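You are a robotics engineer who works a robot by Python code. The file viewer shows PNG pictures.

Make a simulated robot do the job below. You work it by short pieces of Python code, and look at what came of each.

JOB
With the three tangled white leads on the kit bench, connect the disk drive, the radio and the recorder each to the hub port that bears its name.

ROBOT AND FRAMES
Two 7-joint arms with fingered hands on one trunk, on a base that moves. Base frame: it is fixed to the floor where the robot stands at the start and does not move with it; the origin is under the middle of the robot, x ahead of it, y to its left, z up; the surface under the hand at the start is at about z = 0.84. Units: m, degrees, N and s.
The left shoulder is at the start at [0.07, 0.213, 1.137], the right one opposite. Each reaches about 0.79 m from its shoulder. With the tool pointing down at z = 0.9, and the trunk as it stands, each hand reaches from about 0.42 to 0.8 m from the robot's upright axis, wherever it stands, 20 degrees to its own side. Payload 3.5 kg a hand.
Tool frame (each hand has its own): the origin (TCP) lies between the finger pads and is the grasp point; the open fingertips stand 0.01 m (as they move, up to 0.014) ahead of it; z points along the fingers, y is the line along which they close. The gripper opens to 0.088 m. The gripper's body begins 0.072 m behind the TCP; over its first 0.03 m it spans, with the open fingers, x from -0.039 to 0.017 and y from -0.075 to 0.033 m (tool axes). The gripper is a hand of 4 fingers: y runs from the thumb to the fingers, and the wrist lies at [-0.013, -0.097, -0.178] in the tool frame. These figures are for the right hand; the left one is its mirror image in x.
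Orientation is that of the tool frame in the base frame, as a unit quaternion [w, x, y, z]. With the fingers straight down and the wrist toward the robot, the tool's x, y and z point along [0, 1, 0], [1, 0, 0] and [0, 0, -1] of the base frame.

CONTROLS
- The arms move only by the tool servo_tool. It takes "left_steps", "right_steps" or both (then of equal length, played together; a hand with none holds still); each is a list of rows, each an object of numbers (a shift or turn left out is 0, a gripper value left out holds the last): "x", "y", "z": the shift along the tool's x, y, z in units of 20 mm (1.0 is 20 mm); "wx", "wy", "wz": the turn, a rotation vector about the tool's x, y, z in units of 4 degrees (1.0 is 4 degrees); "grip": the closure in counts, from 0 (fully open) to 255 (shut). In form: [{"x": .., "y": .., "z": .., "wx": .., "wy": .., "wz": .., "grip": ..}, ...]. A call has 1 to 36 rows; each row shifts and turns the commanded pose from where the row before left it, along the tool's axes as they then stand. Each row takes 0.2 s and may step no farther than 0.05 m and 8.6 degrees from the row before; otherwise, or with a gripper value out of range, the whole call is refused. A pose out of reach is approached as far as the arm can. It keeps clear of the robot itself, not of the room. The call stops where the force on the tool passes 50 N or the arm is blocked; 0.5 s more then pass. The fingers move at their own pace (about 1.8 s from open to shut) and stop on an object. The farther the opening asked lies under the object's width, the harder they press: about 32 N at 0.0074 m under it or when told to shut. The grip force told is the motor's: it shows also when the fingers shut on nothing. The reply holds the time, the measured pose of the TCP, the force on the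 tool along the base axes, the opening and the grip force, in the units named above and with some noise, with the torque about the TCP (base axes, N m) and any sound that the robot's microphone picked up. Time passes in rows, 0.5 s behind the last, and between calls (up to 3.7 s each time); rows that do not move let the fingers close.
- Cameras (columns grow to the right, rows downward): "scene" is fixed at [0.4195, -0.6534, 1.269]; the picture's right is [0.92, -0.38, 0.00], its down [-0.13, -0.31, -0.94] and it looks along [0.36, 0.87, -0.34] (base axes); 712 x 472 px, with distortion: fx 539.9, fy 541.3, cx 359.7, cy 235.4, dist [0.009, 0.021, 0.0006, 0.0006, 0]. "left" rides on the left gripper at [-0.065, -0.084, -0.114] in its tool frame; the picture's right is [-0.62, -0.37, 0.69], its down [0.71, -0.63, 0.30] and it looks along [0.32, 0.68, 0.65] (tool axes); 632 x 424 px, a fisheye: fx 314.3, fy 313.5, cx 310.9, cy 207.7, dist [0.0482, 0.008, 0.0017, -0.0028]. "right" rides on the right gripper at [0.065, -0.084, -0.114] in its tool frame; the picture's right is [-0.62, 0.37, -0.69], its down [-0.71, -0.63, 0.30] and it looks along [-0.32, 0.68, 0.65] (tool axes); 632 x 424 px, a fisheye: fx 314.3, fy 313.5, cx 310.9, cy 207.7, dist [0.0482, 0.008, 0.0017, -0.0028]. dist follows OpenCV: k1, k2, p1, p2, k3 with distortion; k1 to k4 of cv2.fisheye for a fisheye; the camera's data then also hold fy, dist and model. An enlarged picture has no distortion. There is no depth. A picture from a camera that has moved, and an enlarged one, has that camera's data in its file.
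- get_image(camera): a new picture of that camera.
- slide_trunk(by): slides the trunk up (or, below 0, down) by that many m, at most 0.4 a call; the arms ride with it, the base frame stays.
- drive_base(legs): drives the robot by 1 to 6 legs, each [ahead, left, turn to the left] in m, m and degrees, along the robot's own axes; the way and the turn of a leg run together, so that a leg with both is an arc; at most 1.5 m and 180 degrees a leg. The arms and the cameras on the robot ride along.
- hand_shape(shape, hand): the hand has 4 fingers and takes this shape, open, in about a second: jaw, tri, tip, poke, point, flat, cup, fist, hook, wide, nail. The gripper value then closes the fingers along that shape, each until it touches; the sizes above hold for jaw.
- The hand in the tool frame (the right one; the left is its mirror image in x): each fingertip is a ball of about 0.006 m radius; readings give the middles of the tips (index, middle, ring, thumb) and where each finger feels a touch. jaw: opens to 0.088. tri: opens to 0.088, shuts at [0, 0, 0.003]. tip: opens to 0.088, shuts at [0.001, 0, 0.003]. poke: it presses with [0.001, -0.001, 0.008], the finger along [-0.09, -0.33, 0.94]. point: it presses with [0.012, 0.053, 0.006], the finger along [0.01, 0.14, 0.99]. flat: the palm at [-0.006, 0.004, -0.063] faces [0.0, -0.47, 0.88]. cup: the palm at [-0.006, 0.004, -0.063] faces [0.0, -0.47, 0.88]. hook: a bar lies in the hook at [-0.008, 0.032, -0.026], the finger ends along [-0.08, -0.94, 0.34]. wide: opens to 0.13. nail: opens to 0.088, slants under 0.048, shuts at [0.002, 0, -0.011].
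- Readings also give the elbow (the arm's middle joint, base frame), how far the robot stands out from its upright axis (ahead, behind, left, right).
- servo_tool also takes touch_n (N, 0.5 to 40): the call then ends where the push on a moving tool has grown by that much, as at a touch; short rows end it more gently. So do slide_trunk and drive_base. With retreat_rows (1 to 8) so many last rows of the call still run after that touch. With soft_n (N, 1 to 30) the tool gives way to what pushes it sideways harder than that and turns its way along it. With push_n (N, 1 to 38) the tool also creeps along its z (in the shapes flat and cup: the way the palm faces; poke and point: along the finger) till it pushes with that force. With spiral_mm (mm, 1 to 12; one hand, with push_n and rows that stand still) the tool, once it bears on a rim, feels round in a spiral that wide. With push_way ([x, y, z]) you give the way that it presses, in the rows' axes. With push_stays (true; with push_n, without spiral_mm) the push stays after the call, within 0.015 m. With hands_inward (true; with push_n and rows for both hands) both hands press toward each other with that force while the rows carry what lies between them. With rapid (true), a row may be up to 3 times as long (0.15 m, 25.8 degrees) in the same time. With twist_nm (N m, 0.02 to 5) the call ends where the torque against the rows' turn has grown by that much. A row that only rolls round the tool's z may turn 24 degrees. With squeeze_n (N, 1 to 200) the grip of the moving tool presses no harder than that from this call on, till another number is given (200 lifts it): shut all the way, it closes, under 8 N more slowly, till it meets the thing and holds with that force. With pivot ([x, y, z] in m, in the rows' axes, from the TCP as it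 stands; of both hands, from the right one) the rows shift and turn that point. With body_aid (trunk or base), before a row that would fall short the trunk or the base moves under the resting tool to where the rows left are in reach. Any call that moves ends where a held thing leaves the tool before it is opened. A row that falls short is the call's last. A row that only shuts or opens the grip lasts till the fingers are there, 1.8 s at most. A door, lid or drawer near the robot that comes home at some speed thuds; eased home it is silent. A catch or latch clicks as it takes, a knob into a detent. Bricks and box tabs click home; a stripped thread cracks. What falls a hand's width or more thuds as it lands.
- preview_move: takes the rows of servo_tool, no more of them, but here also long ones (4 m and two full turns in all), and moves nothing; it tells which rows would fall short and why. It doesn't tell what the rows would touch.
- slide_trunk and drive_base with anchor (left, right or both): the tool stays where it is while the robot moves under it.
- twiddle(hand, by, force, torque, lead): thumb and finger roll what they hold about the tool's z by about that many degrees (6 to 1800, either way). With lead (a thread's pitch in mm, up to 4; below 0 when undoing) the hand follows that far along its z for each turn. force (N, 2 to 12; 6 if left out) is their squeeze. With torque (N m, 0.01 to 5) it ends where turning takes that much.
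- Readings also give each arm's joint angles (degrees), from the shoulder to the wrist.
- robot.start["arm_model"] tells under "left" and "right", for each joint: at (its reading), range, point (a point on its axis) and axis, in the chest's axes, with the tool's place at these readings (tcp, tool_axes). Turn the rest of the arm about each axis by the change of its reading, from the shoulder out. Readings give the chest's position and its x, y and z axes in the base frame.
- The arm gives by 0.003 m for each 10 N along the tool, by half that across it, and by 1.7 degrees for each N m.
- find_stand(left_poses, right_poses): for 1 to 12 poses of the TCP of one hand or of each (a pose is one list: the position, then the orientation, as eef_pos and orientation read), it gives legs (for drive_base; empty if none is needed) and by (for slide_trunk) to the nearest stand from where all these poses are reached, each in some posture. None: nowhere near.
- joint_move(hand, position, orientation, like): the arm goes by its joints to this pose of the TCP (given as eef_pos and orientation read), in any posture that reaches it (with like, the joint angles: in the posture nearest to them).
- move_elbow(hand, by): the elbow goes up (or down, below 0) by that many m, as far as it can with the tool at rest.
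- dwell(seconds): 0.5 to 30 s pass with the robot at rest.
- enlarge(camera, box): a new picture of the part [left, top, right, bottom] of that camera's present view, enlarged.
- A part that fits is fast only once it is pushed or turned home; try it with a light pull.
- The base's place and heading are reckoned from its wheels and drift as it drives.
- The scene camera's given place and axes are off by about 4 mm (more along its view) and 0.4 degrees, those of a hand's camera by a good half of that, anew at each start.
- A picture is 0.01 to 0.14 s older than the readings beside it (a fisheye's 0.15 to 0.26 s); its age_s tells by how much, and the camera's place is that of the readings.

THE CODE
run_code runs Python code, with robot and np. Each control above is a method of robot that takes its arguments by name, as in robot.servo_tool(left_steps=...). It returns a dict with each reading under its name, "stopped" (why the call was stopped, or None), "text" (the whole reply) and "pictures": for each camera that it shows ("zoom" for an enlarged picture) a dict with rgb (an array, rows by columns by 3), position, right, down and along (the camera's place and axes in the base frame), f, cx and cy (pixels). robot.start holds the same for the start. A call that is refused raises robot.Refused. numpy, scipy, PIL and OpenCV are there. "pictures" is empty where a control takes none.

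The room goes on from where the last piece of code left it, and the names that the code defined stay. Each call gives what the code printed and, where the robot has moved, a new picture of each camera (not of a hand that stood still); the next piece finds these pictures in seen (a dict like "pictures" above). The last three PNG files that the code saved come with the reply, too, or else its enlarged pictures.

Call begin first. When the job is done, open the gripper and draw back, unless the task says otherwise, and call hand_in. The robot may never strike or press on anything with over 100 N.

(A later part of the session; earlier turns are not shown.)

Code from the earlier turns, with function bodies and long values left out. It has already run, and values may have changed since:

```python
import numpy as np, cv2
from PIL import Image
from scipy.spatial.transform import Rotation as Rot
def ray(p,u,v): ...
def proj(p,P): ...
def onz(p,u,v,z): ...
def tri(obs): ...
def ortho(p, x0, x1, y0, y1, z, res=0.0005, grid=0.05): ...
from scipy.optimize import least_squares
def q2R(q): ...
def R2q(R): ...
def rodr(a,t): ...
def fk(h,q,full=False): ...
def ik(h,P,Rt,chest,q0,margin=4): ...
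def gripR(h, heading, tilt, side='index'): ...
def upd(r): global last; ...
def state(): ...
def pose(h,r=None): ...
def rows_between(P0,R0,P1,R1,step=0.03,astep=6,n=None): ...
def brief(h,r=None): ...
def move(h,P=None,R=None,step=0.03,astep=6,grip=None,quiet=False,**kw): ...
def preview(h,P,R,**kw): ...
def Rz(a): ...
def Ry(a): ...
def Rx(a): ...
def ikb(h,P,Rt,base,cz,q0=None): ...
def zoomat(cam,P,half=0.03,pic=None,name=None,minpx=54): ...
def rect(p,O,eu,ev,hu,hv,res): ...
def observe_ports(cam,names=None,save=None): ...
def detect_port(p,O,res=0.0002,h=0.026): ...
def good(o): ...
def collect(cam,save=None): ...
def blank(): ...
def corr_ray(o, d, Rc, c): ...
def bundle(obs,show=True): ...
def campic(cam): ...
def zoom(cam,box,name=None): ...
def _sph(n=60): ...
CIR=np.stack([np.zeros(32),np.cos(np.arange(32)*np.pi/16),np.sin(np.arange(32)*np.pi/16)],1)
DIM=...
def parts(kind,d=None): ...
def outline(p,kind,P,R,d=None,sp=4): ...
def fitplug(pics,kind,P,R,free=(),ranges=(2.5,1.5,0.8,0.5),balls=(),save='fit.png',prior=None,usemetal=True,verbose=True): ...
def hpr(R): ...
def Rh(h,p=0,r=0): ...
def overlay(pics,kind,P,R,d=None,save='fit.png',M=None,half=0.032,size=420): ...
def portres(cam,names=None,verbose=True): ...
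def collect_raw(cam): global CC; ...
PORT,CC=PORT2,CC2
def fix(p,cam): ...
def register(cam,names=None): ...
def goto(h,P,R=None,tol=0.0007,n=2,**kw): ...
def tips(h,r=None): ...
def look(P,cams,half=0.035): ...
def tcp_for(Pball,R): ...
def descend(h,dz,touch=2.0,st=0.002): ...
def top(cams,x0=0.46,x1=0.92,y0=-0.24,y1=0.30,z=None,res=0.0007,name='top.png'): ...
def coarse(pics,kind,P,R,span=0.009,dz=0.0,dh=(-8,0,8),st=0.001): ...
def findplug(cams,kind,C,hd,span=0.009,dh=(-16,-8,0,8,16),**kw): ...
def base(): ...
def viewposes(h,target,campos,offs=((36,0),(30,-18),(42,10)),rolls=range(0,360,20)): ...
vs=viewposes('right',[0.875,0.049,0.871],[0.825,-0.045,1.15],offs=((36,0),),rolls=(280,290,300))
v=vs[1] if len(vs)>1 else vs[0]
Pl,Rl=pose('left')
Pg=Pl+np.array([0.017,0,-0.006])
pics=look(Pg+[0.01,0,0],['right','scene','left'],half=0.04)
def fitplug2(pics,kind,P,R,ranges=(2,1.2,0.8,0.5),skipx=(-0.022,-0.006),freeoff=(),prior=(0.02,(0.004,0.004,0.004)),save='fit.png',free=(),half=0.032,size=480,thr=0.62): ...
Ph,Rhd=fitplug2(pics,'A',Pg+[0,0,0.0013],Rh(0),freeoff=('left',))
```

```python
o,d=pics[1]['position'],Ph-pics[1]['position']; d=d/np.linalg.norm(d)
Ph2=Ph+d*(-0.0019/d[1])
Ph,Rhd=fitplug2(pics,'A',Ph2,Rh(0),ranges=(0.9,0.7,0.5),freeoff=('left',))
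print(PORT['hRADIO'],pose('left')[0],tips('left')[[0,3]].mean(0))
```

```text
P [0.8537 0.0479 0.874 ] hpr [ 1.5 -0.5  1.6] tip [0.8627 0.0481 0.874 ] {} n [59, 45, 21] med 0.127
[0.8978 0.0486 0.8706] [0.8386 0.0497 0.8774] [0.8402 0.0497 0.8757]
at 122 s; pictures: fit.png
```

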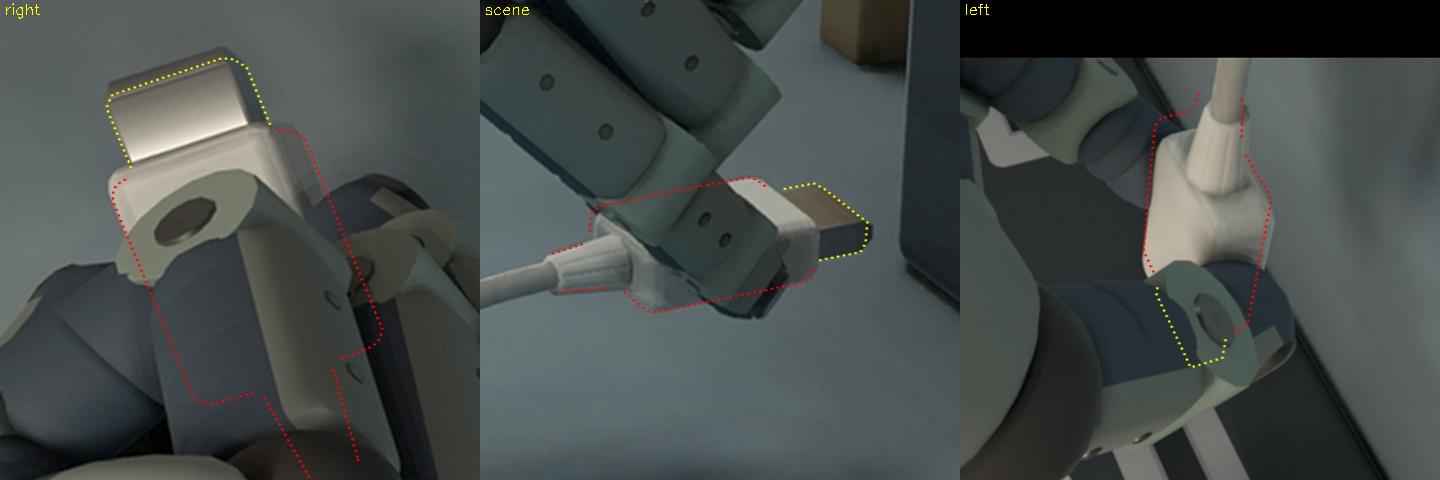

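```python
HELD={}
def set_held(h,kind,P,R):
    Pt,Rt=pose(h); HELD[h]=(kind,Rt.T@(P-Pt),Rt.T@R)
def held(h):
    k,p,r=HELD[h]; Pt,Rt=pose(h); return Pt+Rt@p,Rt@r
def tcp_for_plug(h,P,R):
    k,p,r=HELD[h]; Rt=R@r.T; return np.array(P)-Rt@p,Rt
def plug_goto(h,port,gap,R=None,**kw):
    k=HELD[h][0]; R=np.eye(3) if R is None else R
    Pt,Rt=tcp_for_plug(h,PORT[port]-np.array([gap,0,0])-R[:,0]*DIM[k]['Lm']/1000,R)
    return goto(h,Pt,Rt,tol=0.0005,**kw)
HOLE={'A':(12.8,5.6),'C':(9.2,3.4),'J':(4.3,),'B':(6.3,)}
def portview(pics,port,kind,P,R,save='fit.png',half=0.022,size=520,ctr=None):
    tiles=[]; O=PORT[port]
    for p in pics:
        c=proj(p,O-[0.006,0,0] if ctr is None else ctr)[0]; hw=half*p['f']/np.linalg.norm(O-p['position']); k=size/(2*hw)
        A=np.array([[k,0,size/2-k*c[0]],[0,k,size/2-k*c[1]]])
        im=cv2.warpAffine(p['rgb'],A,(size,size),flags=cv2.INTER_CUBIC); im=np.clip((im/255.)**0.7*255,0,255).astype(np.uint8)
        def dot(q,col):
            u=A@np.r_[q,1]; cv2.circle(im,(int(round(u[0]*16)),int(round(u[1]*16))),9,col,-1,cv2.LINE_AA,4)
        if P is not None:
            for kk,a,b,t,q,n in outline(p,kind,P,R,sp=8/k)[0]: dot(q,(255,0,0) if kk<2 else (255,255,0))
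        hs=HOLE[kind]
        if len(hs)==2:
            t=np.linspace(-1,1,9); pts=[[0,a*hs[0]/2,s*hs[1]/2] for a in t for s in (-1,1)]+[[0,s*hs[0]/2,a*hs[1]/2] for a in t[::2] for s in (-1,1)]
        else: pts=CIR[::2]*hs[0]/2
        for q in proj(p,O+np.array(pts)/1000): dot(q,(0,255,0))
        cv2.putText(im,p['cam'],(4,14),0,0.5,(255,255,0),1); tiles.append(im)
    Image.fromarray(np.hstack(tiles)).save(save)
set_held('left','A',np.array([0.8548,0.0482,0.8738]),Rh(1.2,-0.5,1.0))
plug_goto('left','hRADIO',0.004,step=0.005); state()
Ph,Rhd=held('left')
pics=look(PORT['hRADIO']-[0.012,0,0],['right','scene','left'],half=0.04)
portview(pics,'hRADIO','A',Ph,Rhd)
```

```text
left pos [0.8687, 0.0503, 0.8722] F [0.1, -0.2, 0.4] open 0.0124 gf 9.7 q [98.0, 18.4, 45.9, 61.2, -1.0, -18.9, -124.0] stop None
  err mm [ 0.1 -0.2 -1.9] deg 0.36
at 126 s; pictures: scene, left, fit.png
```

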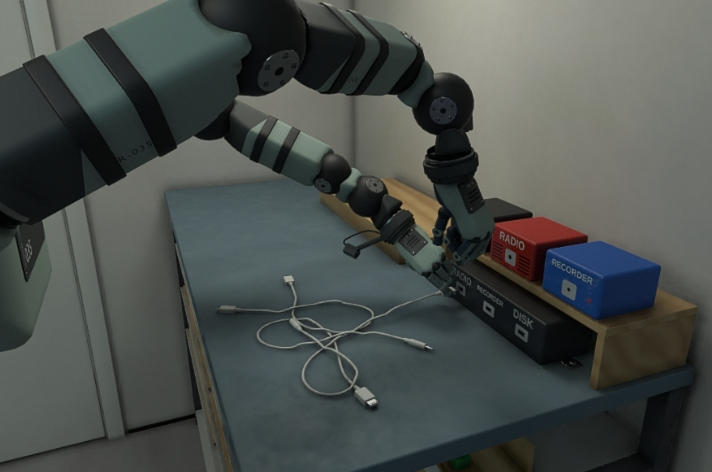

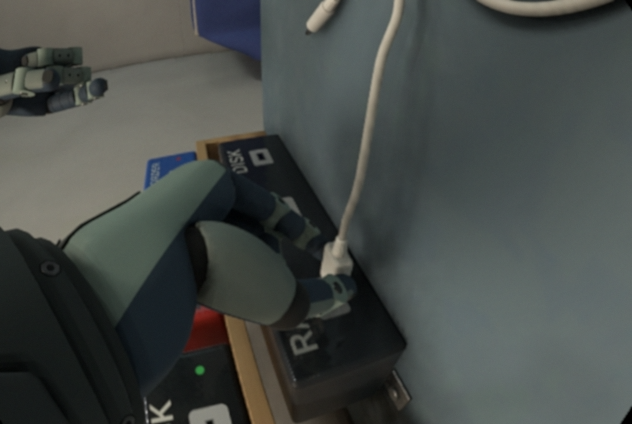

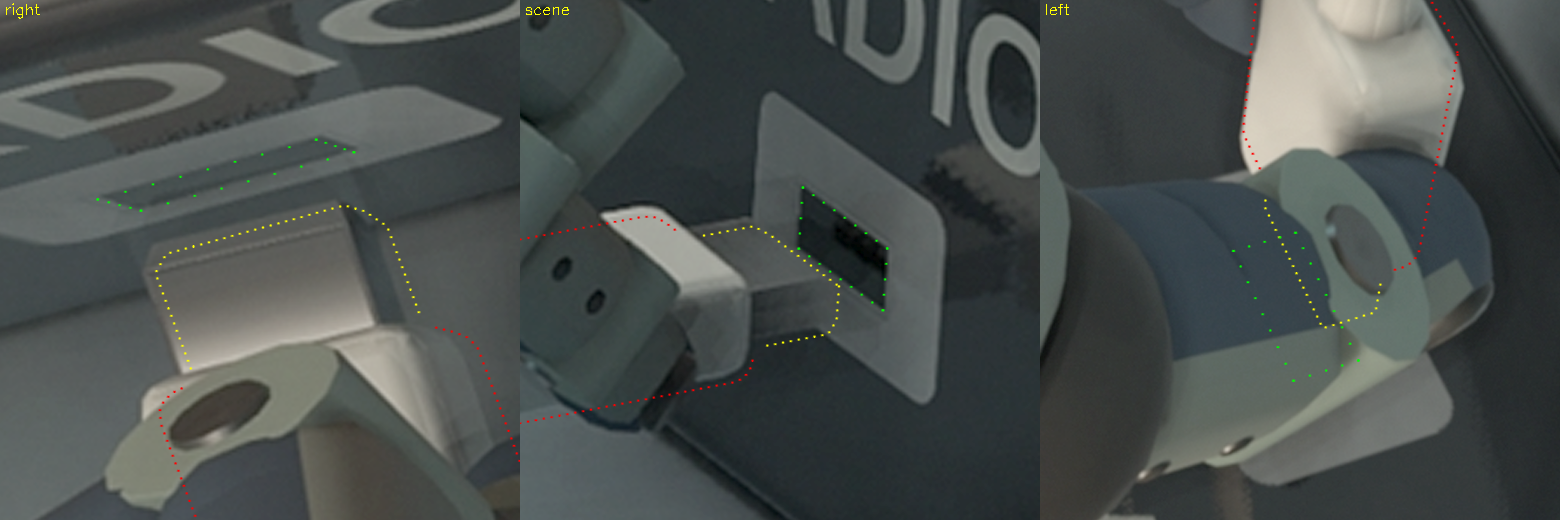

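```python
brief('left')
Ph,Rhd=fitplug2(pics,'A',Ph+[0.0005,0.0004,0.0005],Rhd,ranges=(0.7,0.5,0.4),freeoff=('left',),save='a.png')
set_held('left','A',Ph,Rhd)
def nudge(h,d,R=None,n=1,hold=1,**kw):
    P,R0=pose(h); rows=rows_between(P,R0,P+np.array(d),R0 if R is None else R,n=n)+[{}]*hold
    r=upd(robot.servo_tool(**{h+'_steps':rows},**kw)); print('  moved mm',np.round((pose(h)[0]-P)*1000,1),'asked',np.round(np.array(d)*1000,1),'F',r[h+'_wrist_force'],'chest z',r['chest position'][2],r['stopped'] or ''); return r
def tip_err(h,port):
    P,R=held(h); return P+R[:,0]*DIM[HELD[h][0]]['Lm']/1000-PORT[port]
e=tip_err('left','hRADIO'); print(e*1000)
nudge('left',[0,-e[1],-e[2]]); print(tip_err('left','hRADIO')*1000)
state(); print(tip_err('left','hRADIO')*1000)
pics=look(PORT['hRADIO']-[0.012,0,0],['right','scene'],half=0.04)
portview(pics,'hRADIO','A',*held('left'))
```

```text
left pos [0.8687, 0.0503, 0.8723] F [-0.3, 0.0, -1.0] open 0.0124 gf 9.0 q [98.0, 18.4, 45.9, 61.2, -1.0, -18.9, -124.0] stop None
P [0.8854 0.049  0.8692] hpr [-1.7 -0.1  2.8] tip [0.8944 0.0488 0.8692] {} n [65, 41, 29] med 0.086
[-3.3536  0.1957 -1.4651]
  moved mm [-0.8 -1.1  1.7] asked [ 0.  -0.2  1.5] F [0.3, -0.4, -0.2] chest z 1.1375 
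[-4.1547 -0.9271  0.2372]
[-4.1564 -1.0508  0.2346]
at 127 s; pictures: scene, a.png, fit.png
```

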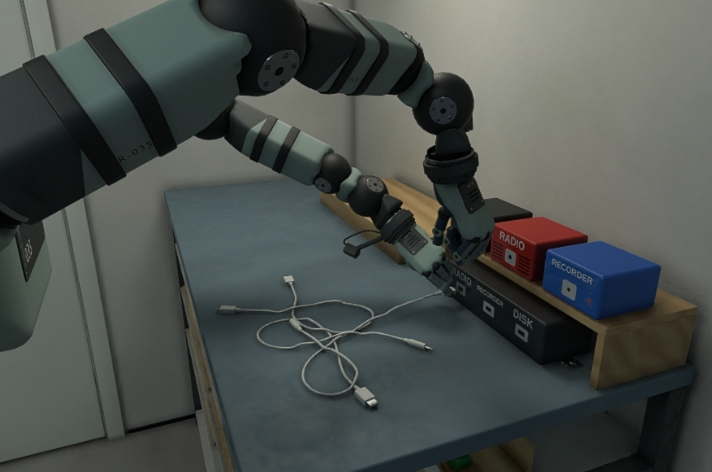

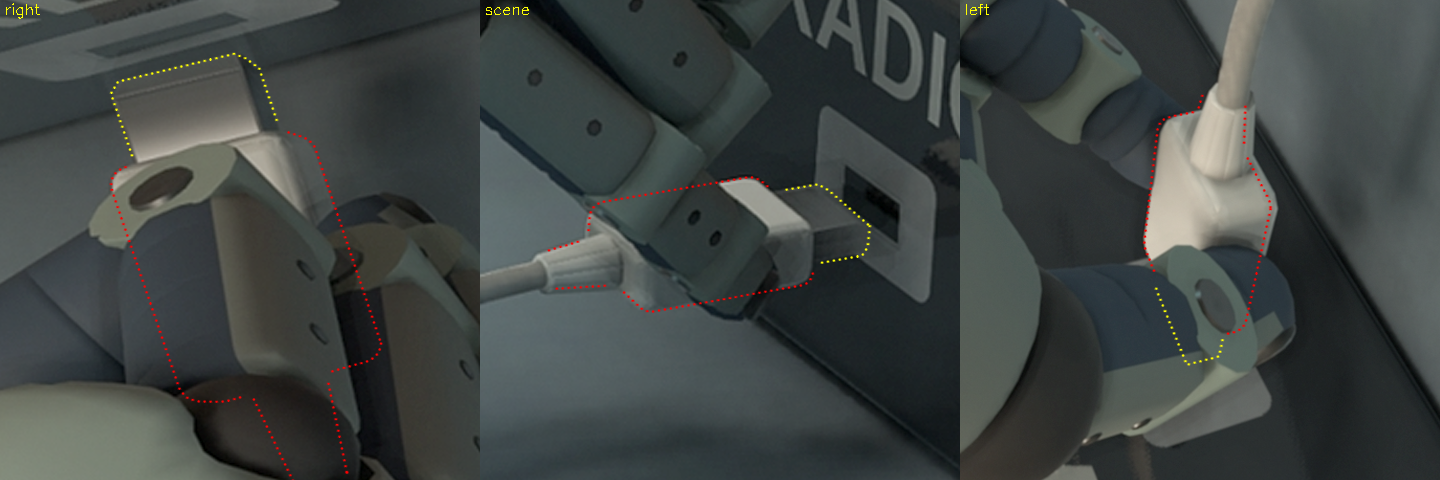

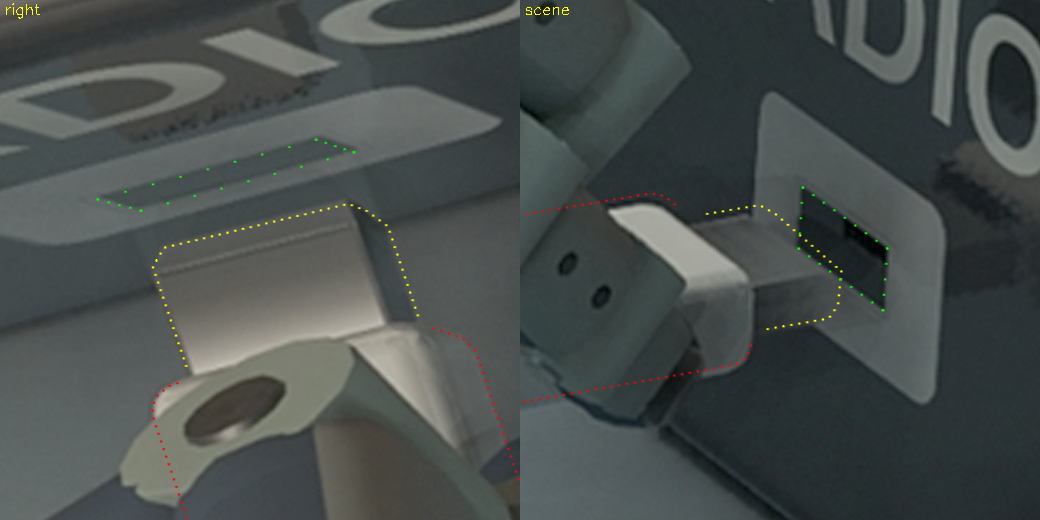

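```python
def measure(h,port,cams,ranges=(1.2,0.8,0.5),rot=0.3,save='fit.png',**kw):
    k=HELD[h][0]; P,R=held(h)
    pics=look(P-[0.003,0,0],cams,half=0.04)
    P,R=fitplug2(pics,k,P,R,ranges=ranges,freeoff=(h,),prior=(0.03,(rot,rot,rot)),save=None,**kw); set_held(h,k,P,R)
    if save: portview([p for p in pics if p['cam']!=h],port,k,P,R,save=save)
    e=tip_err(h,port); print('  tip err mm',np.round(e*1000,2)); return e
e=measure('left','hRADIO',['right','scene'],save='a.png')
nudge('left',[0.0015,-e[1],-e[2]]); state()
e=measure('left','hRADIO',['right','scene'],save='b.png')
```

```text
P [0.885  0.0482 0.8698] hpr [-1.  -0.4  2.9] tip [0.894  0.0481 0.8697] {} n [64, 42] med 0.09
  tip err mm [-3.73 -0.5  -0.89]
  moved mm [0.8 2.3 1.9] asked [1.5 0.5 0.9] F [0.0, 0.4, -1.0] chest z 1.1375 
P [0.8867 0.0515 0.8709] hpr [-0.7 -1.3  0.3] tip [0.8957 0.0514 0.8707] {} n [38, 44] med 0.079
  tip err mm [-2.09  2.8   0.02]
at 128 s; pictures: scene, a.png, b.png
```

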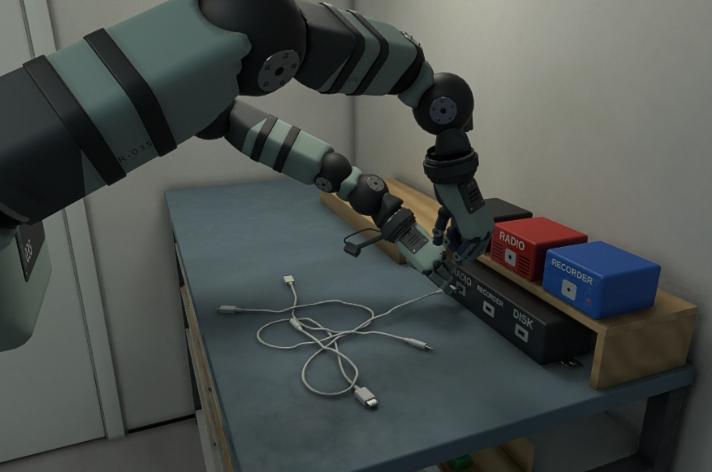

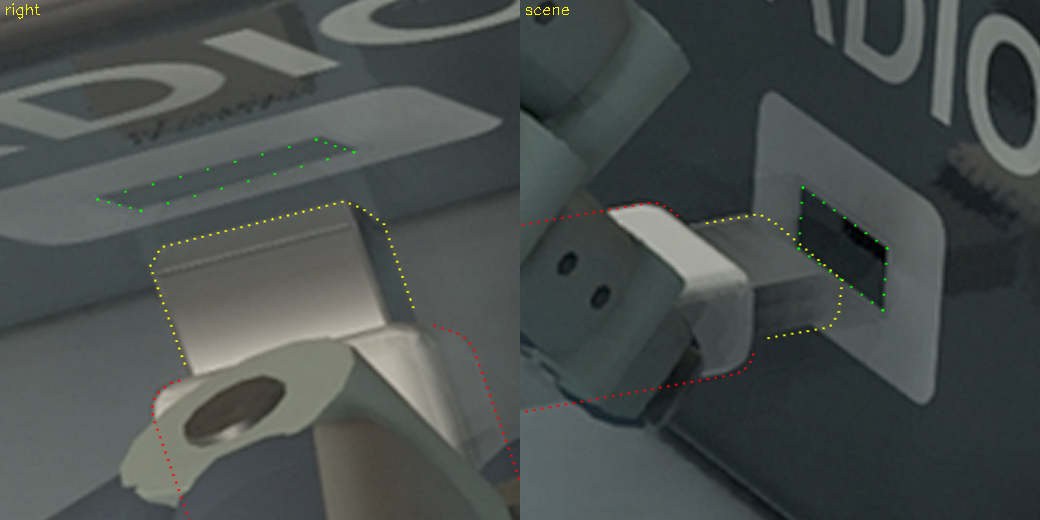

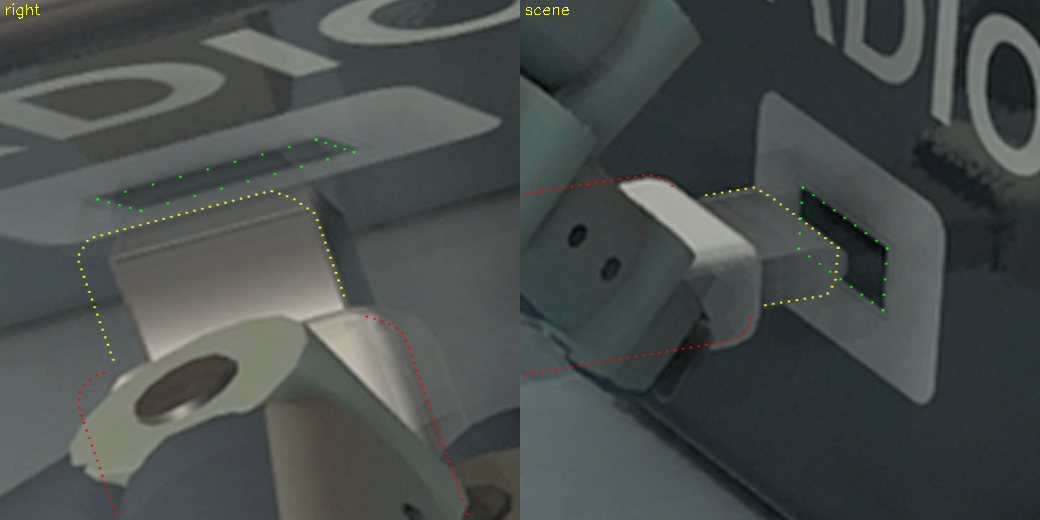

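```python
def creases(p,kind,P,R,sp):
    if kind not in 'AC': return []
    d=DIM[kind]; w,h,l=d['Wm']/2000,d['Hm']/2000,(d['Lm']-1.2)/1000; c=R.T@(p['position']-P); out=[]
    sy=np.sign(c[1]); sz=np.sign(c[2]); segs=[]
    if abs(c[1])>w*3 and abs(c[2])>h*3: segs.append(([0.0012,sy*w,sz*h],[l,sy*w,sz*h]))
    for a,b in segs:
        ua,ub=proj(p,np.array([a,b])@R.T+P); e=ub-ua; L=np.linalg.norm(e); n=np.array([e[1],-e[0]])/L
        for t in np.arange(0,L,sp): out.append((ua+e*t/L,n))
    return out
def gridfit(pics,kind,P,R,span=0.003,st=0.00025,skipx=(-0.022,-0.004),cap=2.5):
    g=np.arange(-span,span+1e-9,st); D=np.array(np.meshgrid(g,g,g,indexing='ij')).reshape(3,-1).T; tot=np.zeros(len(D)); ps=parts(kind)
    for p in pics:
        sc=p['f']/np.linalg.norm(P-p['position'])/1000
        im=cv2.GaussianBlur((p['rgb']/255.).astype(np.float32)**0.7*255,(0,0),max(1,0.18*sc))
        gx=cv2.Sobel(im,-1,1,0,ksize=3)/8*sc*0.2; gy=cv2.Sobel(im,-1,0,1,ksize=3)/8*sc*0.2
        pts=[]
        for k,a,b,t,q,n in outline(p,kind,P,R,sp=0.5*sc)[0]:
            X=ps[k][a]*(1-t)+ps[k][b]*t
            if k==0 and skipx[0]<X[0]<skipx[1]: continue
            pts.append((q,n,1.0 if k==2 else 0.6))
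        pts+=[(q,n,1.0) for q,n in creases(p,kind,P,R,0.5*sc)]
        q=np.array([a[0] for a in pts]); n=np.array([a[1] for a in pts]); w=np.array([a[2] for a in pts])
        off=proj(p,P+D)-proj(p,P); xy=(q[None]+off[:,None]).astype(np.float32)
        GX=cv2.remap(gx,xy[...,0],xy[...,1],cv2.INTER_LINEAR); GY=cv2.remap(gy,xy[...,0],xy[...,1],cv2.INTER_LINEAR)
        gn=np.abs(GX*n[None,:,0,None]+GY*n[None,:,1,None]).mean(2); gt=np.abs(-GX*n[None,:,1,None]+GY*n[None,:,0,None]).mean(2)
        tot+=(np.tanh(np.maximum(gn-2*gt,0)/cap)*w).sum(1)/w.sum()
    j=int(np.argmax(tot)); return P+D[j],tot[j]/len(pics)
def measure(h,port,cams,span=0.003,save='fit.png'):
    k=HELD[h][0]; P,R=held(h)
    pics=look(P-[0.003,0,0],cams,half=0.04)
    P,s=gridfit(pics,k,P,R,span=span); P,s=gridfit(pics,k,P,R,span=0.0004,st=0.0001); set_held(h,k,P,R)
    if save: portview(pics,port,k,P,R,save=save)
    e=tip_err(h,port); print('  tip err mm',np.round(e*1000,2),'hpr',np.round(hpr(R),1),'score',round(s,2)); return e
set_held('left','A',held('left')[0],Rh(-0.8,-0.4,2.0))
e=measure('left','hRADIO',['right','scene'])
```

```text
tip err mm [-2.34  0.94  0.91] hpr [-0.8 -0.4  2. ] score 0.48
at 128 s; pictures: fit.png
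```

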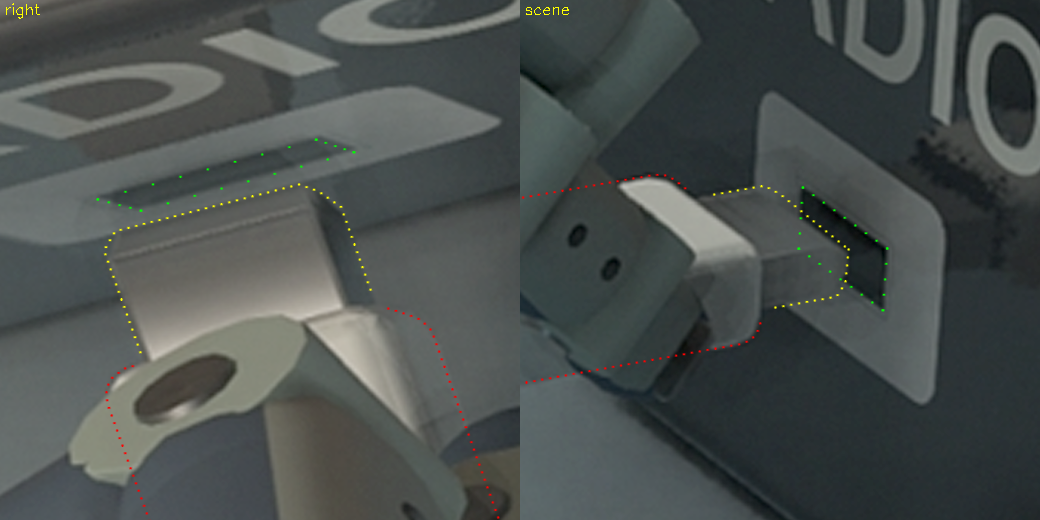

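```python
nudge('left',[0.001,-0.0006,-0.0007]); state()
e=measure('left','hRADIO',['right','scene'])
```

```text
moved mm [ 1.7 -1.  -0.2] asked [ 1.  -0.6 -0.7] F [-0.2, 0.2, 0.6] chest z 1.1375 
  tip err mm [-1.99  0.24  1.01] hpr [-0.7 -0.4  2. ] score 0.49
at 129 s; pictures: scene, fit.png
```

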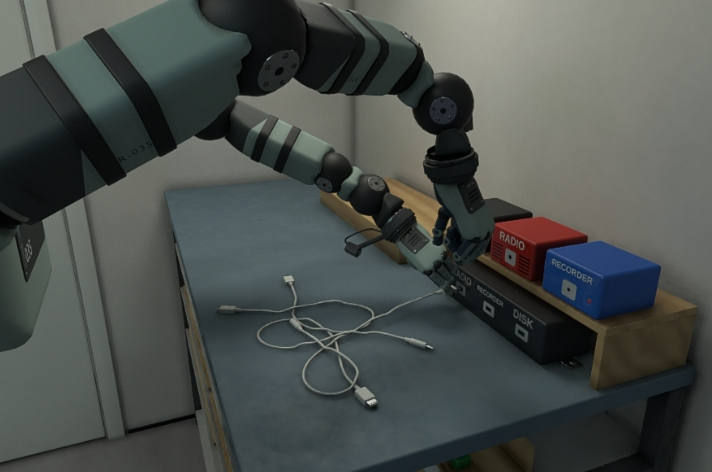

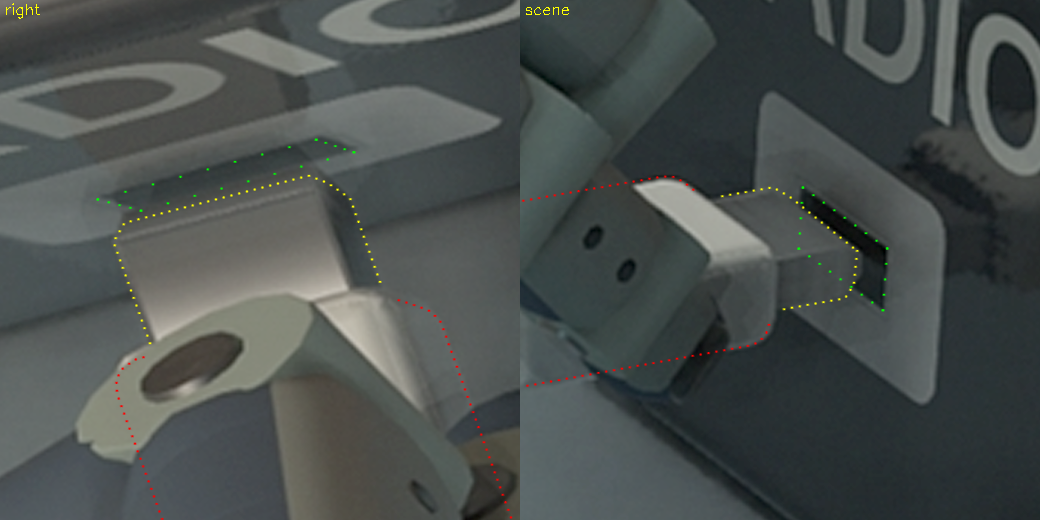

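```python
nudge('left',[0.0003,0,-0.0008]); state()
e=measure('left','hRADIO',['right','scene'],save='a.png')
r=nudge('left',[0.005,0,-e[2]*0.5],n=6,touch_n=3); print(r['text'][-300:])
state(); brief('left')
pics=look(PORT['hRADIO']-[0.012,0,0],['right','scene'],half=0.04)
portview(pics,'hRADIO','A',*held('left'),save='b.png'); print(tip_err('left','hRADIO'))
```

```text
moved mm [ 0.6 -0.9 -1.2] asked [ 0.3  0.  -0.8] F [-1.1, -0.4, -0.9] chest z 1.1375 
  tip err mm [-1.64  0.09 -0.04] hpr [-0.7 -0.4  2. ] score 0.49
  moved mm [ 2.7 -1.8 -1. ] asked [5. 0. 0.] F [-2.2, 0.4, 0.6] chest z 1.1375 stopped in row 7 (left hand): the force on the tool changed by as much as was asked; the commanded pose now lies on the row's line, as far along as the tool got
.358, 0.275]
chest position: [0.1795, -0.0182, 1.1375]
chest axes: [[1.0, 0.0001, -0.0038], [-0.0001, 1.0, -0.0006], [0.0038, 0.0006, 1.0]]
stopped in row 7 (left hand): the force on the tool changed by as much as was asked; the commanded pose now lies on the row's line, as far along as the tool got
left pos [0.8738, 0.0472, 0.8736] F [-1.6, 0.5, 0.1] open 0.0112 gf 18.7 q [97.4, 17.1, 45.9, 58.3, -1.0, -20.6, -123.4] stop None
[ 0.0014 -0.0022 -0.0009]
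at 133 s; pictures: scene, left, a.png, b.png
```

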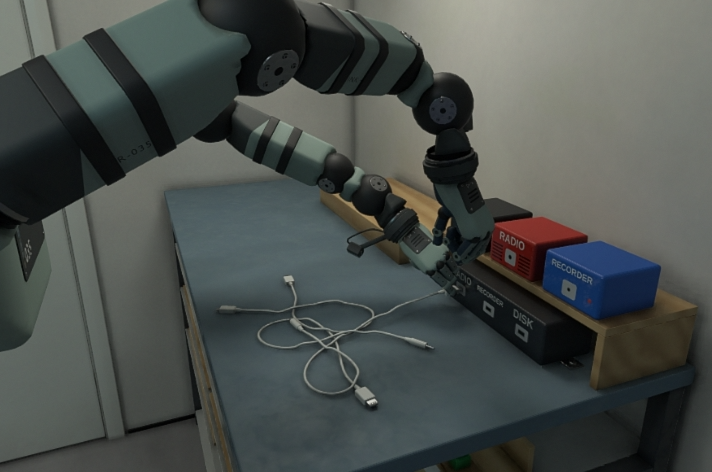

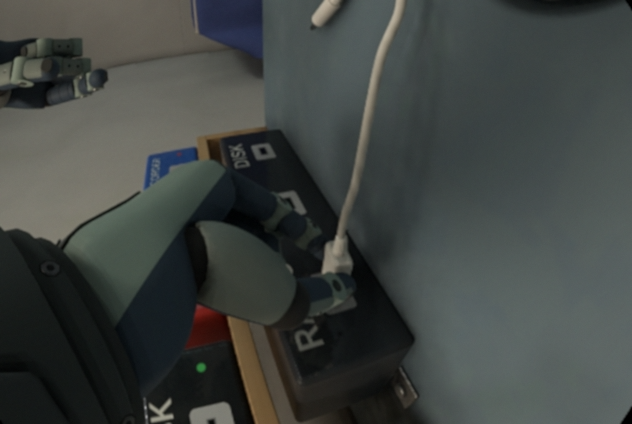

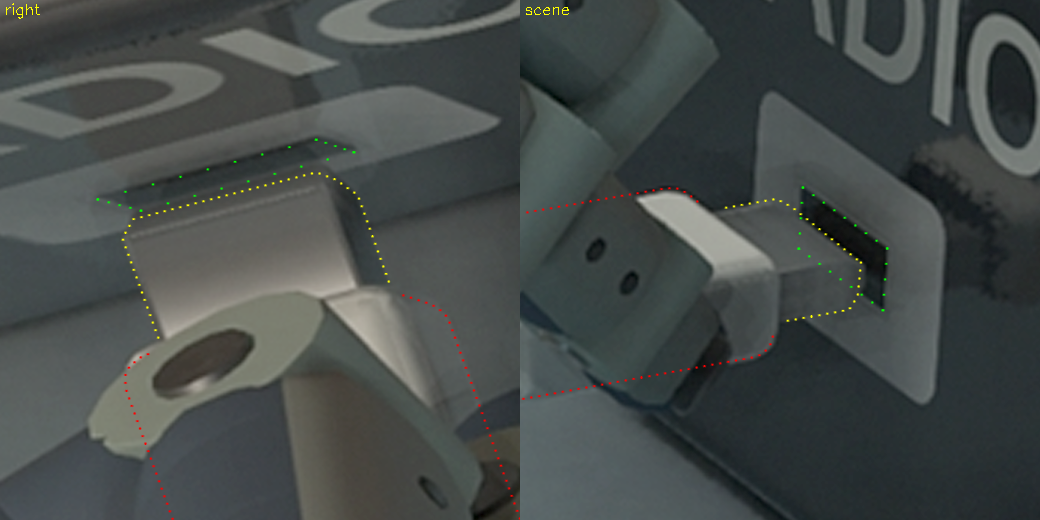

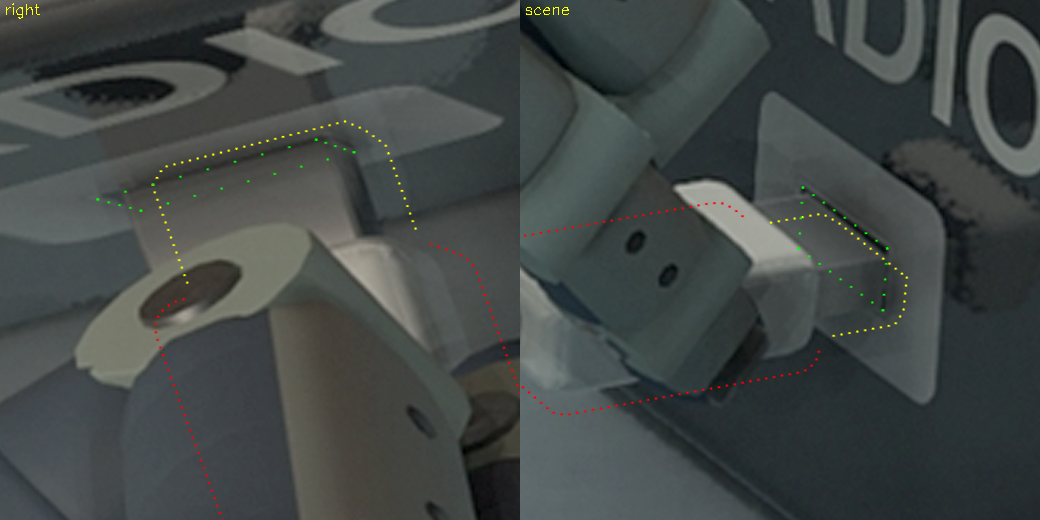

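```python
def push(h,N,n=10,**kw):
    P,R=pose(h); way=[float(a) for a in R.T@np.array([1.,0,0])]
    r=upd(robot.servo_tool(**{h+'_steps':[{}]*n},push_n=N,push_way=way,**kw))
    print('  moved mm',np.round((pose(h)[0]-P)*1000,1)); brief(h); extra(r); return r
def extra(r):
    for l in r['text'].split('\n'):
        if not l.startswith(('left_','right_','t:','trunk travel','robot x','stands out','chest','right joints','left joints')): print('  >',l)
r=push('left',8)
pics=look(PORT['hRADIO']-[0.012,0,0],['right','scene'],half=0.04)
portview(pics,'hRADIO','A',PORT['hRADIO'],np.eye(3),save='b.png',half=0.035,ctr=PORT['hRADIO']-[0.012,0,0]); print(tip_err('left','hRADIO'))
```

```text
moved mm [4.3 1.6 0.8]
left pos [0.8781, 0.0488, 0.8744] F [-7.5, -0.1, 0.1] open 0.0119 gf 20.1 q [96.4, 16.0, 46.0, 55.3, -1.2, -22.5, -123.2] stop None
[ 0.0056 -0.0008 -0.0003]
at 135 s; pictures: scene, left, b.png
```

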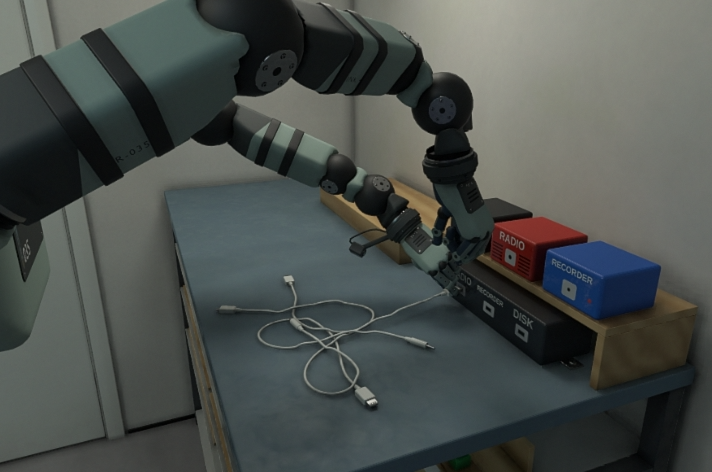

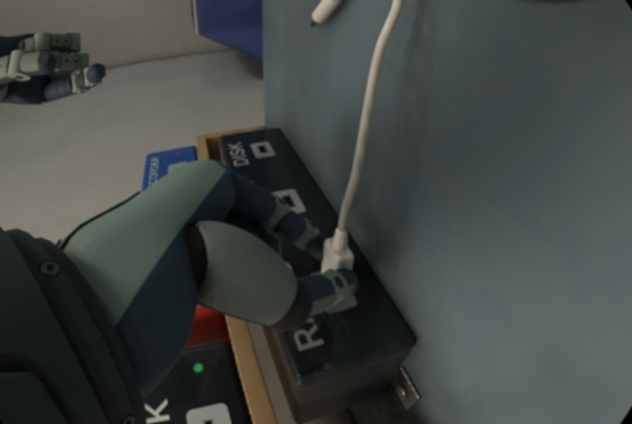

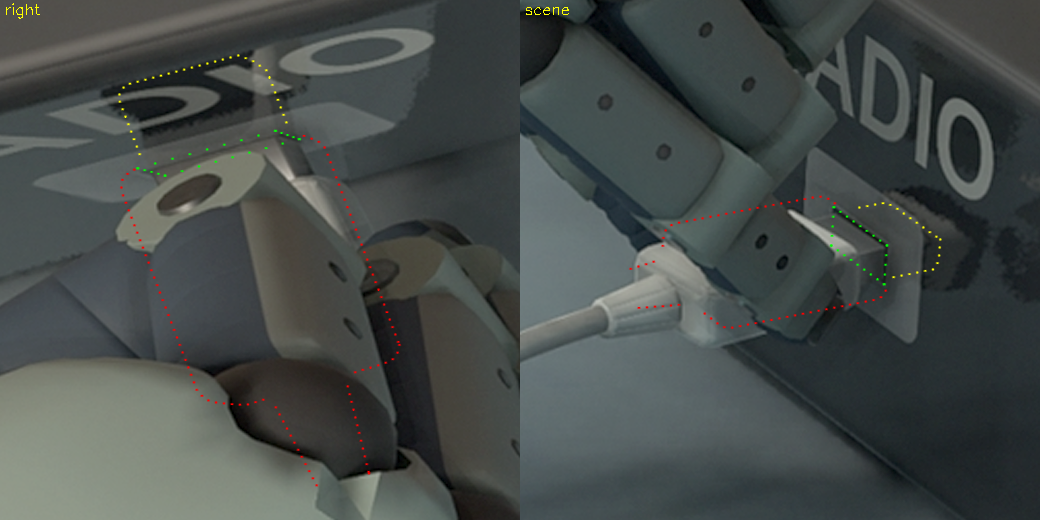

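```python
def seatfit(port,kind,cams,depth0,save='fit.png',R0=None):
    # plug with its tip in the port: search the gap and small pitch / heading
    O=PORT[port]; pics=look(O-[0.018,0,0],cams,half=0.045); ps=parts(kind); best=[]
    ims=[cv2.GaussianBlur((p['rgb'][...,0]/255.).astype(np.float32)**0.7*255,(0,0),1.2) for p in pics]
    gaps=np.arange(-0.002,0.012,0.0001)
    for pt in np.arange(-8,8.1,1):
      for hd in np.arange(-6,6.1,1):
        R=Rh(hd,pt); P=O-R[:,0]*0.004; tot=np.zeros(len(gaps))
        for p,im in zip(pics,ims):
            sc=p['f']/np.linalg.norm(P-p['position'])/1000
            ol=[o for o in outline(p,kind,P,R,sp=0.8*sc)[0] if o[0]<2]
            q=np.array([o[4] for o in ol]); n=np.array([o[5] for o in ol])
            off=proj(p,O[None]-gaps[:,None]*R[:,0][None]-R[:,0]*0.02)-proj(p,P-R[:,0]*0.02)
            def smp(q):
                xy=(q[None]+off[:,None]).astype(np.float32); return cv2.remap(im,xy[...,0],xy[...,1],cv2.INTER_LINEAR,borderMode=cv2.BORDER_REPLICATE)
            tot+=np.tanh((smp(q-n*0.35*sc)-smp(q+n*0.35*sc))/15).mean(1)
        j=int(np.argmax(tot)); best.append((tot[j],gaps[j],hd,pt))
    s,g,hd,pt=max(best); R=Rh(hd,pt); P=O-R[:,0]*g
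    print(port,'gap mm',round(g*1000,1),'heading',hd,'pitch',pt,'score',round(s/len(pics),2))
    portview(pics,port,kind,P,R,save=save,half=0.035,ctr=O-[0.016,0,0]); return P,R
Ps,Rs=seatfit('hRADIO','A',['right','scene'],0.004); print(tips('left'),last.get('left_touch'))
```

```text
hRADIO gap mm 5.2 heading 6.0 pitch 1.0 score 0.19
[[0.8792 0.037  0.8722]
 [0.8522 0.0525 0.9182]
 [0.86   0.0552 0.9313]
 [0.8788 0.0599 0.8716]] [[-0.0008, 0.0085, 0.0029], None, None, [-0.0025, -0.0077, 0.0026]]
at 135 s; pictures: fit.png
```

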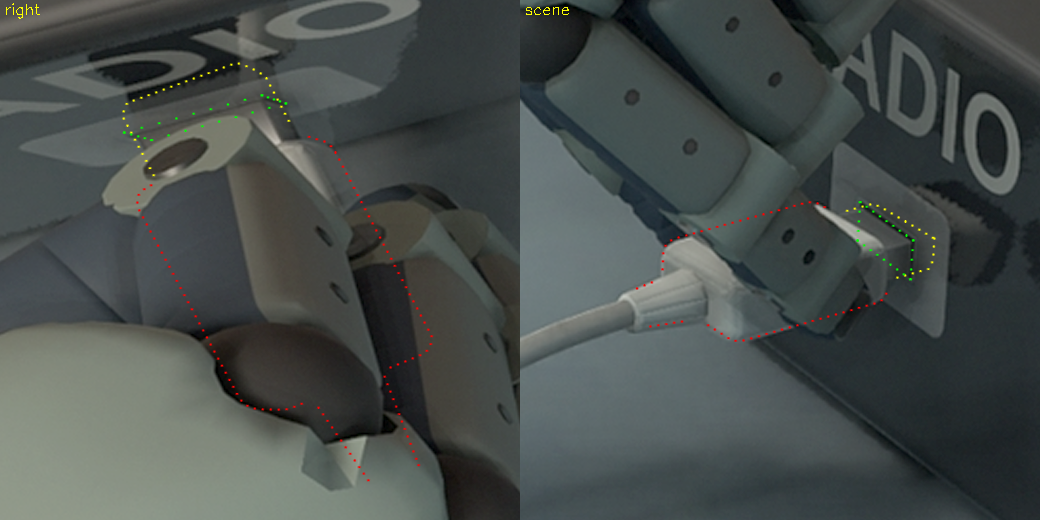

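```python
register('left',['hREC','hDISK','DISK','RADIO'])
pl=look(PORT['hRADIO']-[0.025,0,0],['left','scene'],half=0.045)
for nm,(hd,pt) in zip('abc',((0,0),(0,4),(5,0))):
    R=Rh(hd,pt); portview(pl,'hRADIO','A',PORT['hRADIO']-R[:,0]*0.005,R,save=nm+'.png',half=0.03,ctr=PORT['hRADIO']-[0.024,0,0],size=450)
```

```text
reg left ['hDISK'] [-0.22 -0.12 -0.06] [ 0.02 -0.03 -0.  ] max res 0.01
at 135 s; pictures: a.png, b.png, c.png
```

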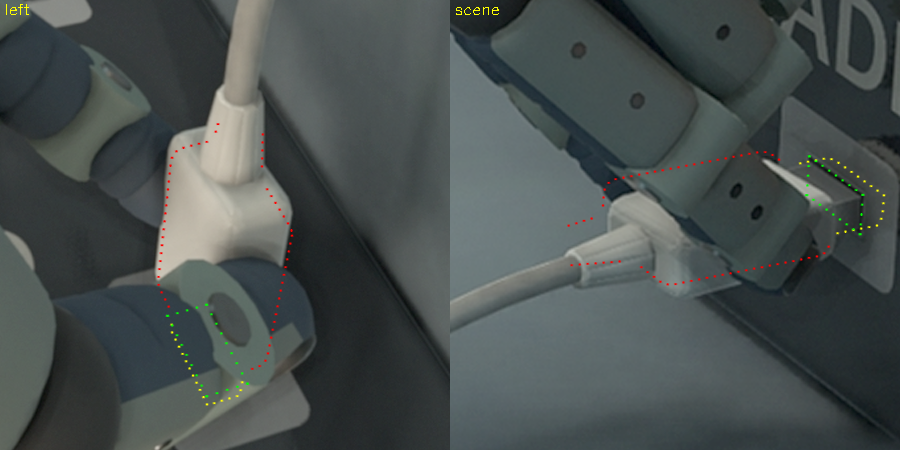

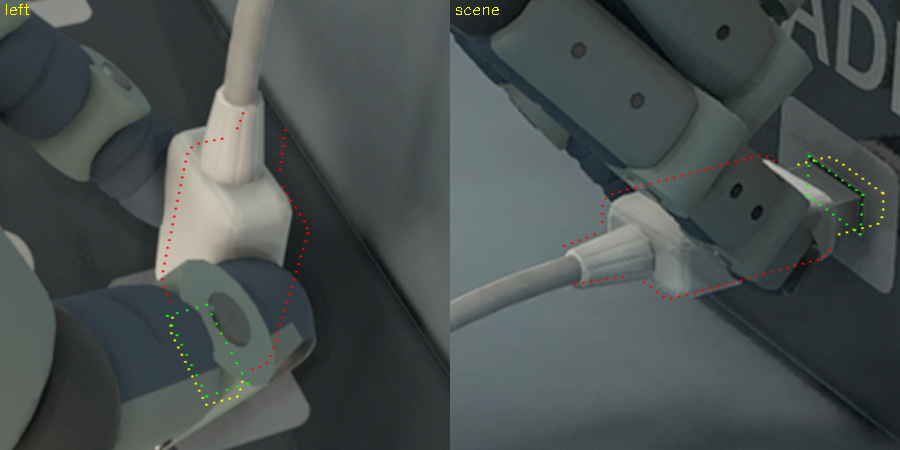

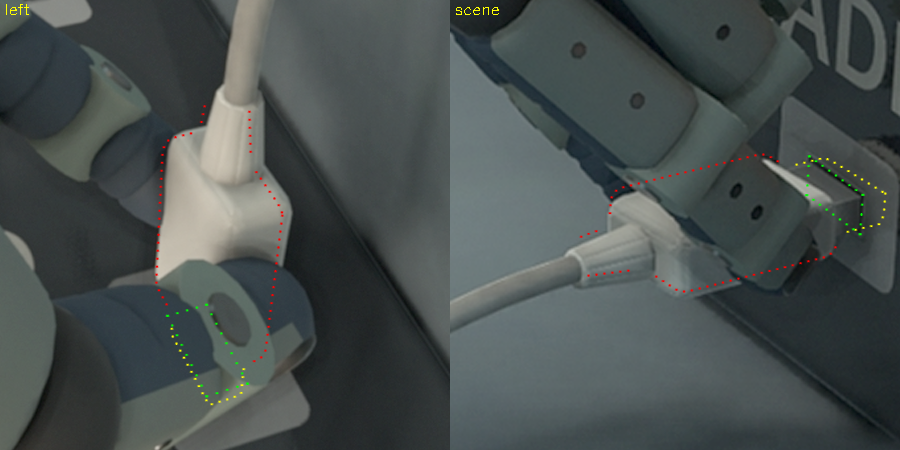

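```python
nudge('left',[0,0.0015,0.0002])
r=push('left',11)
pl=look(PORT['hRADIO']-[0.02,0,0],['left','scene','right'],half=0.045)
portview(pl,'hRADIO','A',PORT['hRADIO'],np.eye(3),save='a.png',half=0.03,ctr=PORT['hRADIO']-[0.018,0,0],size=480); print(tips('left'),last.get('left_touch'))
```

```text
moved mm [-1.2  0.3  0.9] asked [0.  1.5 0.2] F [-7.1, 0.0, 0.6] chest z 1.1373 
  moved mm [ 2.7  0.4 -1. ]
left pos [0.8796, 0.0495, 0.8743] F [-10.8, -0.1, 0.3] open 0.0119 gf 20.6 q [96.1, 15.6, 46.0, 53.9, -1.3, -23.7, -123.0] stop None
[[0.8798 0.0376 0.8722]
 [0.8537 0.0532 0.9182]
 [0.8615 0.0559 0.9312]
 [0.8803 0.0606 0.8715]] [[-0.0006, 0.0094, 0.003], None, None, [-0.001, -0.0082, 0.0014]]
at 138 s; pictures: scene, a.png
```

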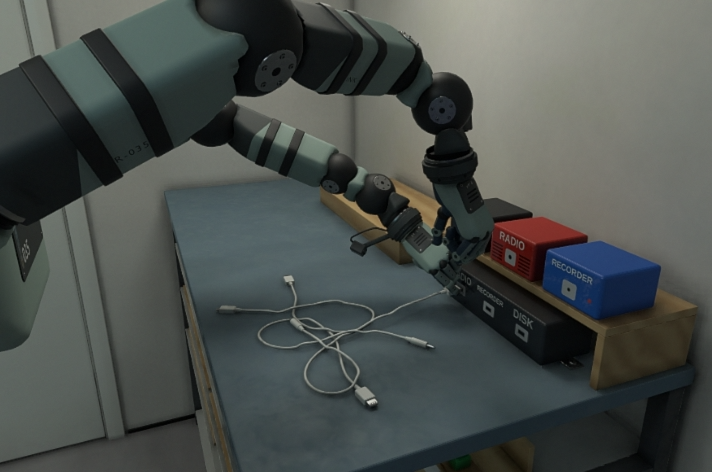

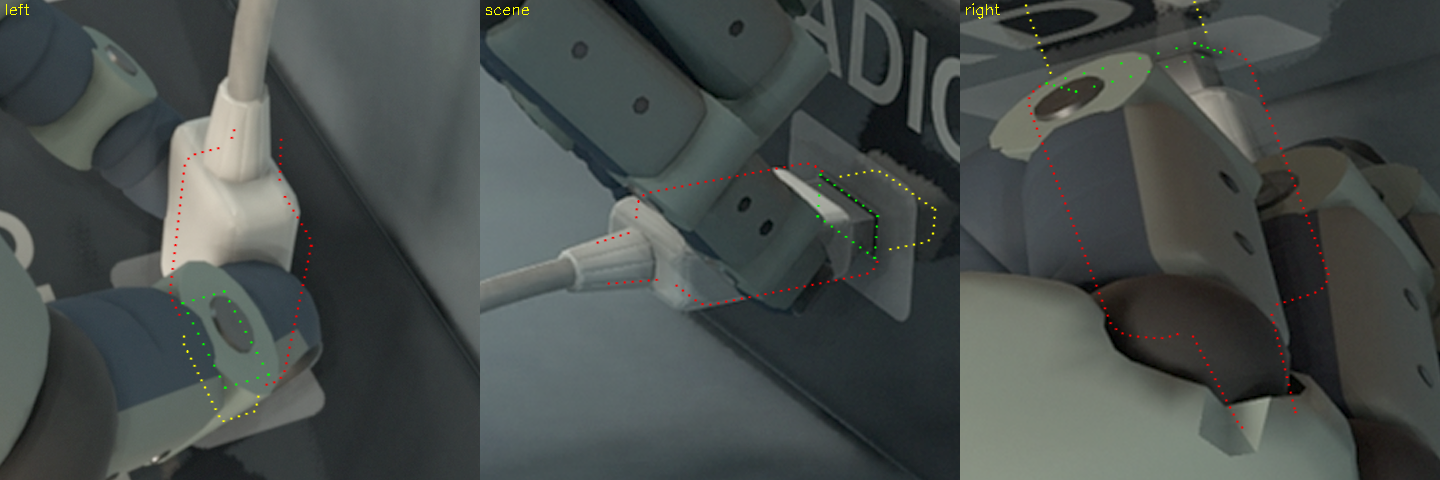

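```python
r=push('left',16,squeeze_n=30)
pl=look(PORT['hRADIO']-[0.02,0,0],['left','scene','right'],half=0.045)
portview(pl,'hRADIO','A',PORT['hRADIO'],np.eye(3),save='a.png',half=0.03,ctr=PORT['hRADIO']-[0.018,0,0],size=480); print(tips('left'),last.get('left_touch'))
```

```text
moved mm [5.1 0.7 0.6]
left pos [0.8847, 0.0502, 0.8749] F [-15.0, 1.0, 0.3] open 0.0115 gf 30.4 q [95.1, 14.4, 46.0, 50.6, -1.4, -25.5, -122.6] stop None
  > heard: snap
[[0.8855 0.0391 0.8726]
 [0.8603 0.054  0.9181]
 [0.8676 0.0564 0.931 ]
 [0.8856 0.0608 0.8722]] [[-0.0008, 0.0096, 0.0023], None, None, [-0.0009, -0.0079, 0.0029]]
at 140 s; pictures: scene, left, a.png
```

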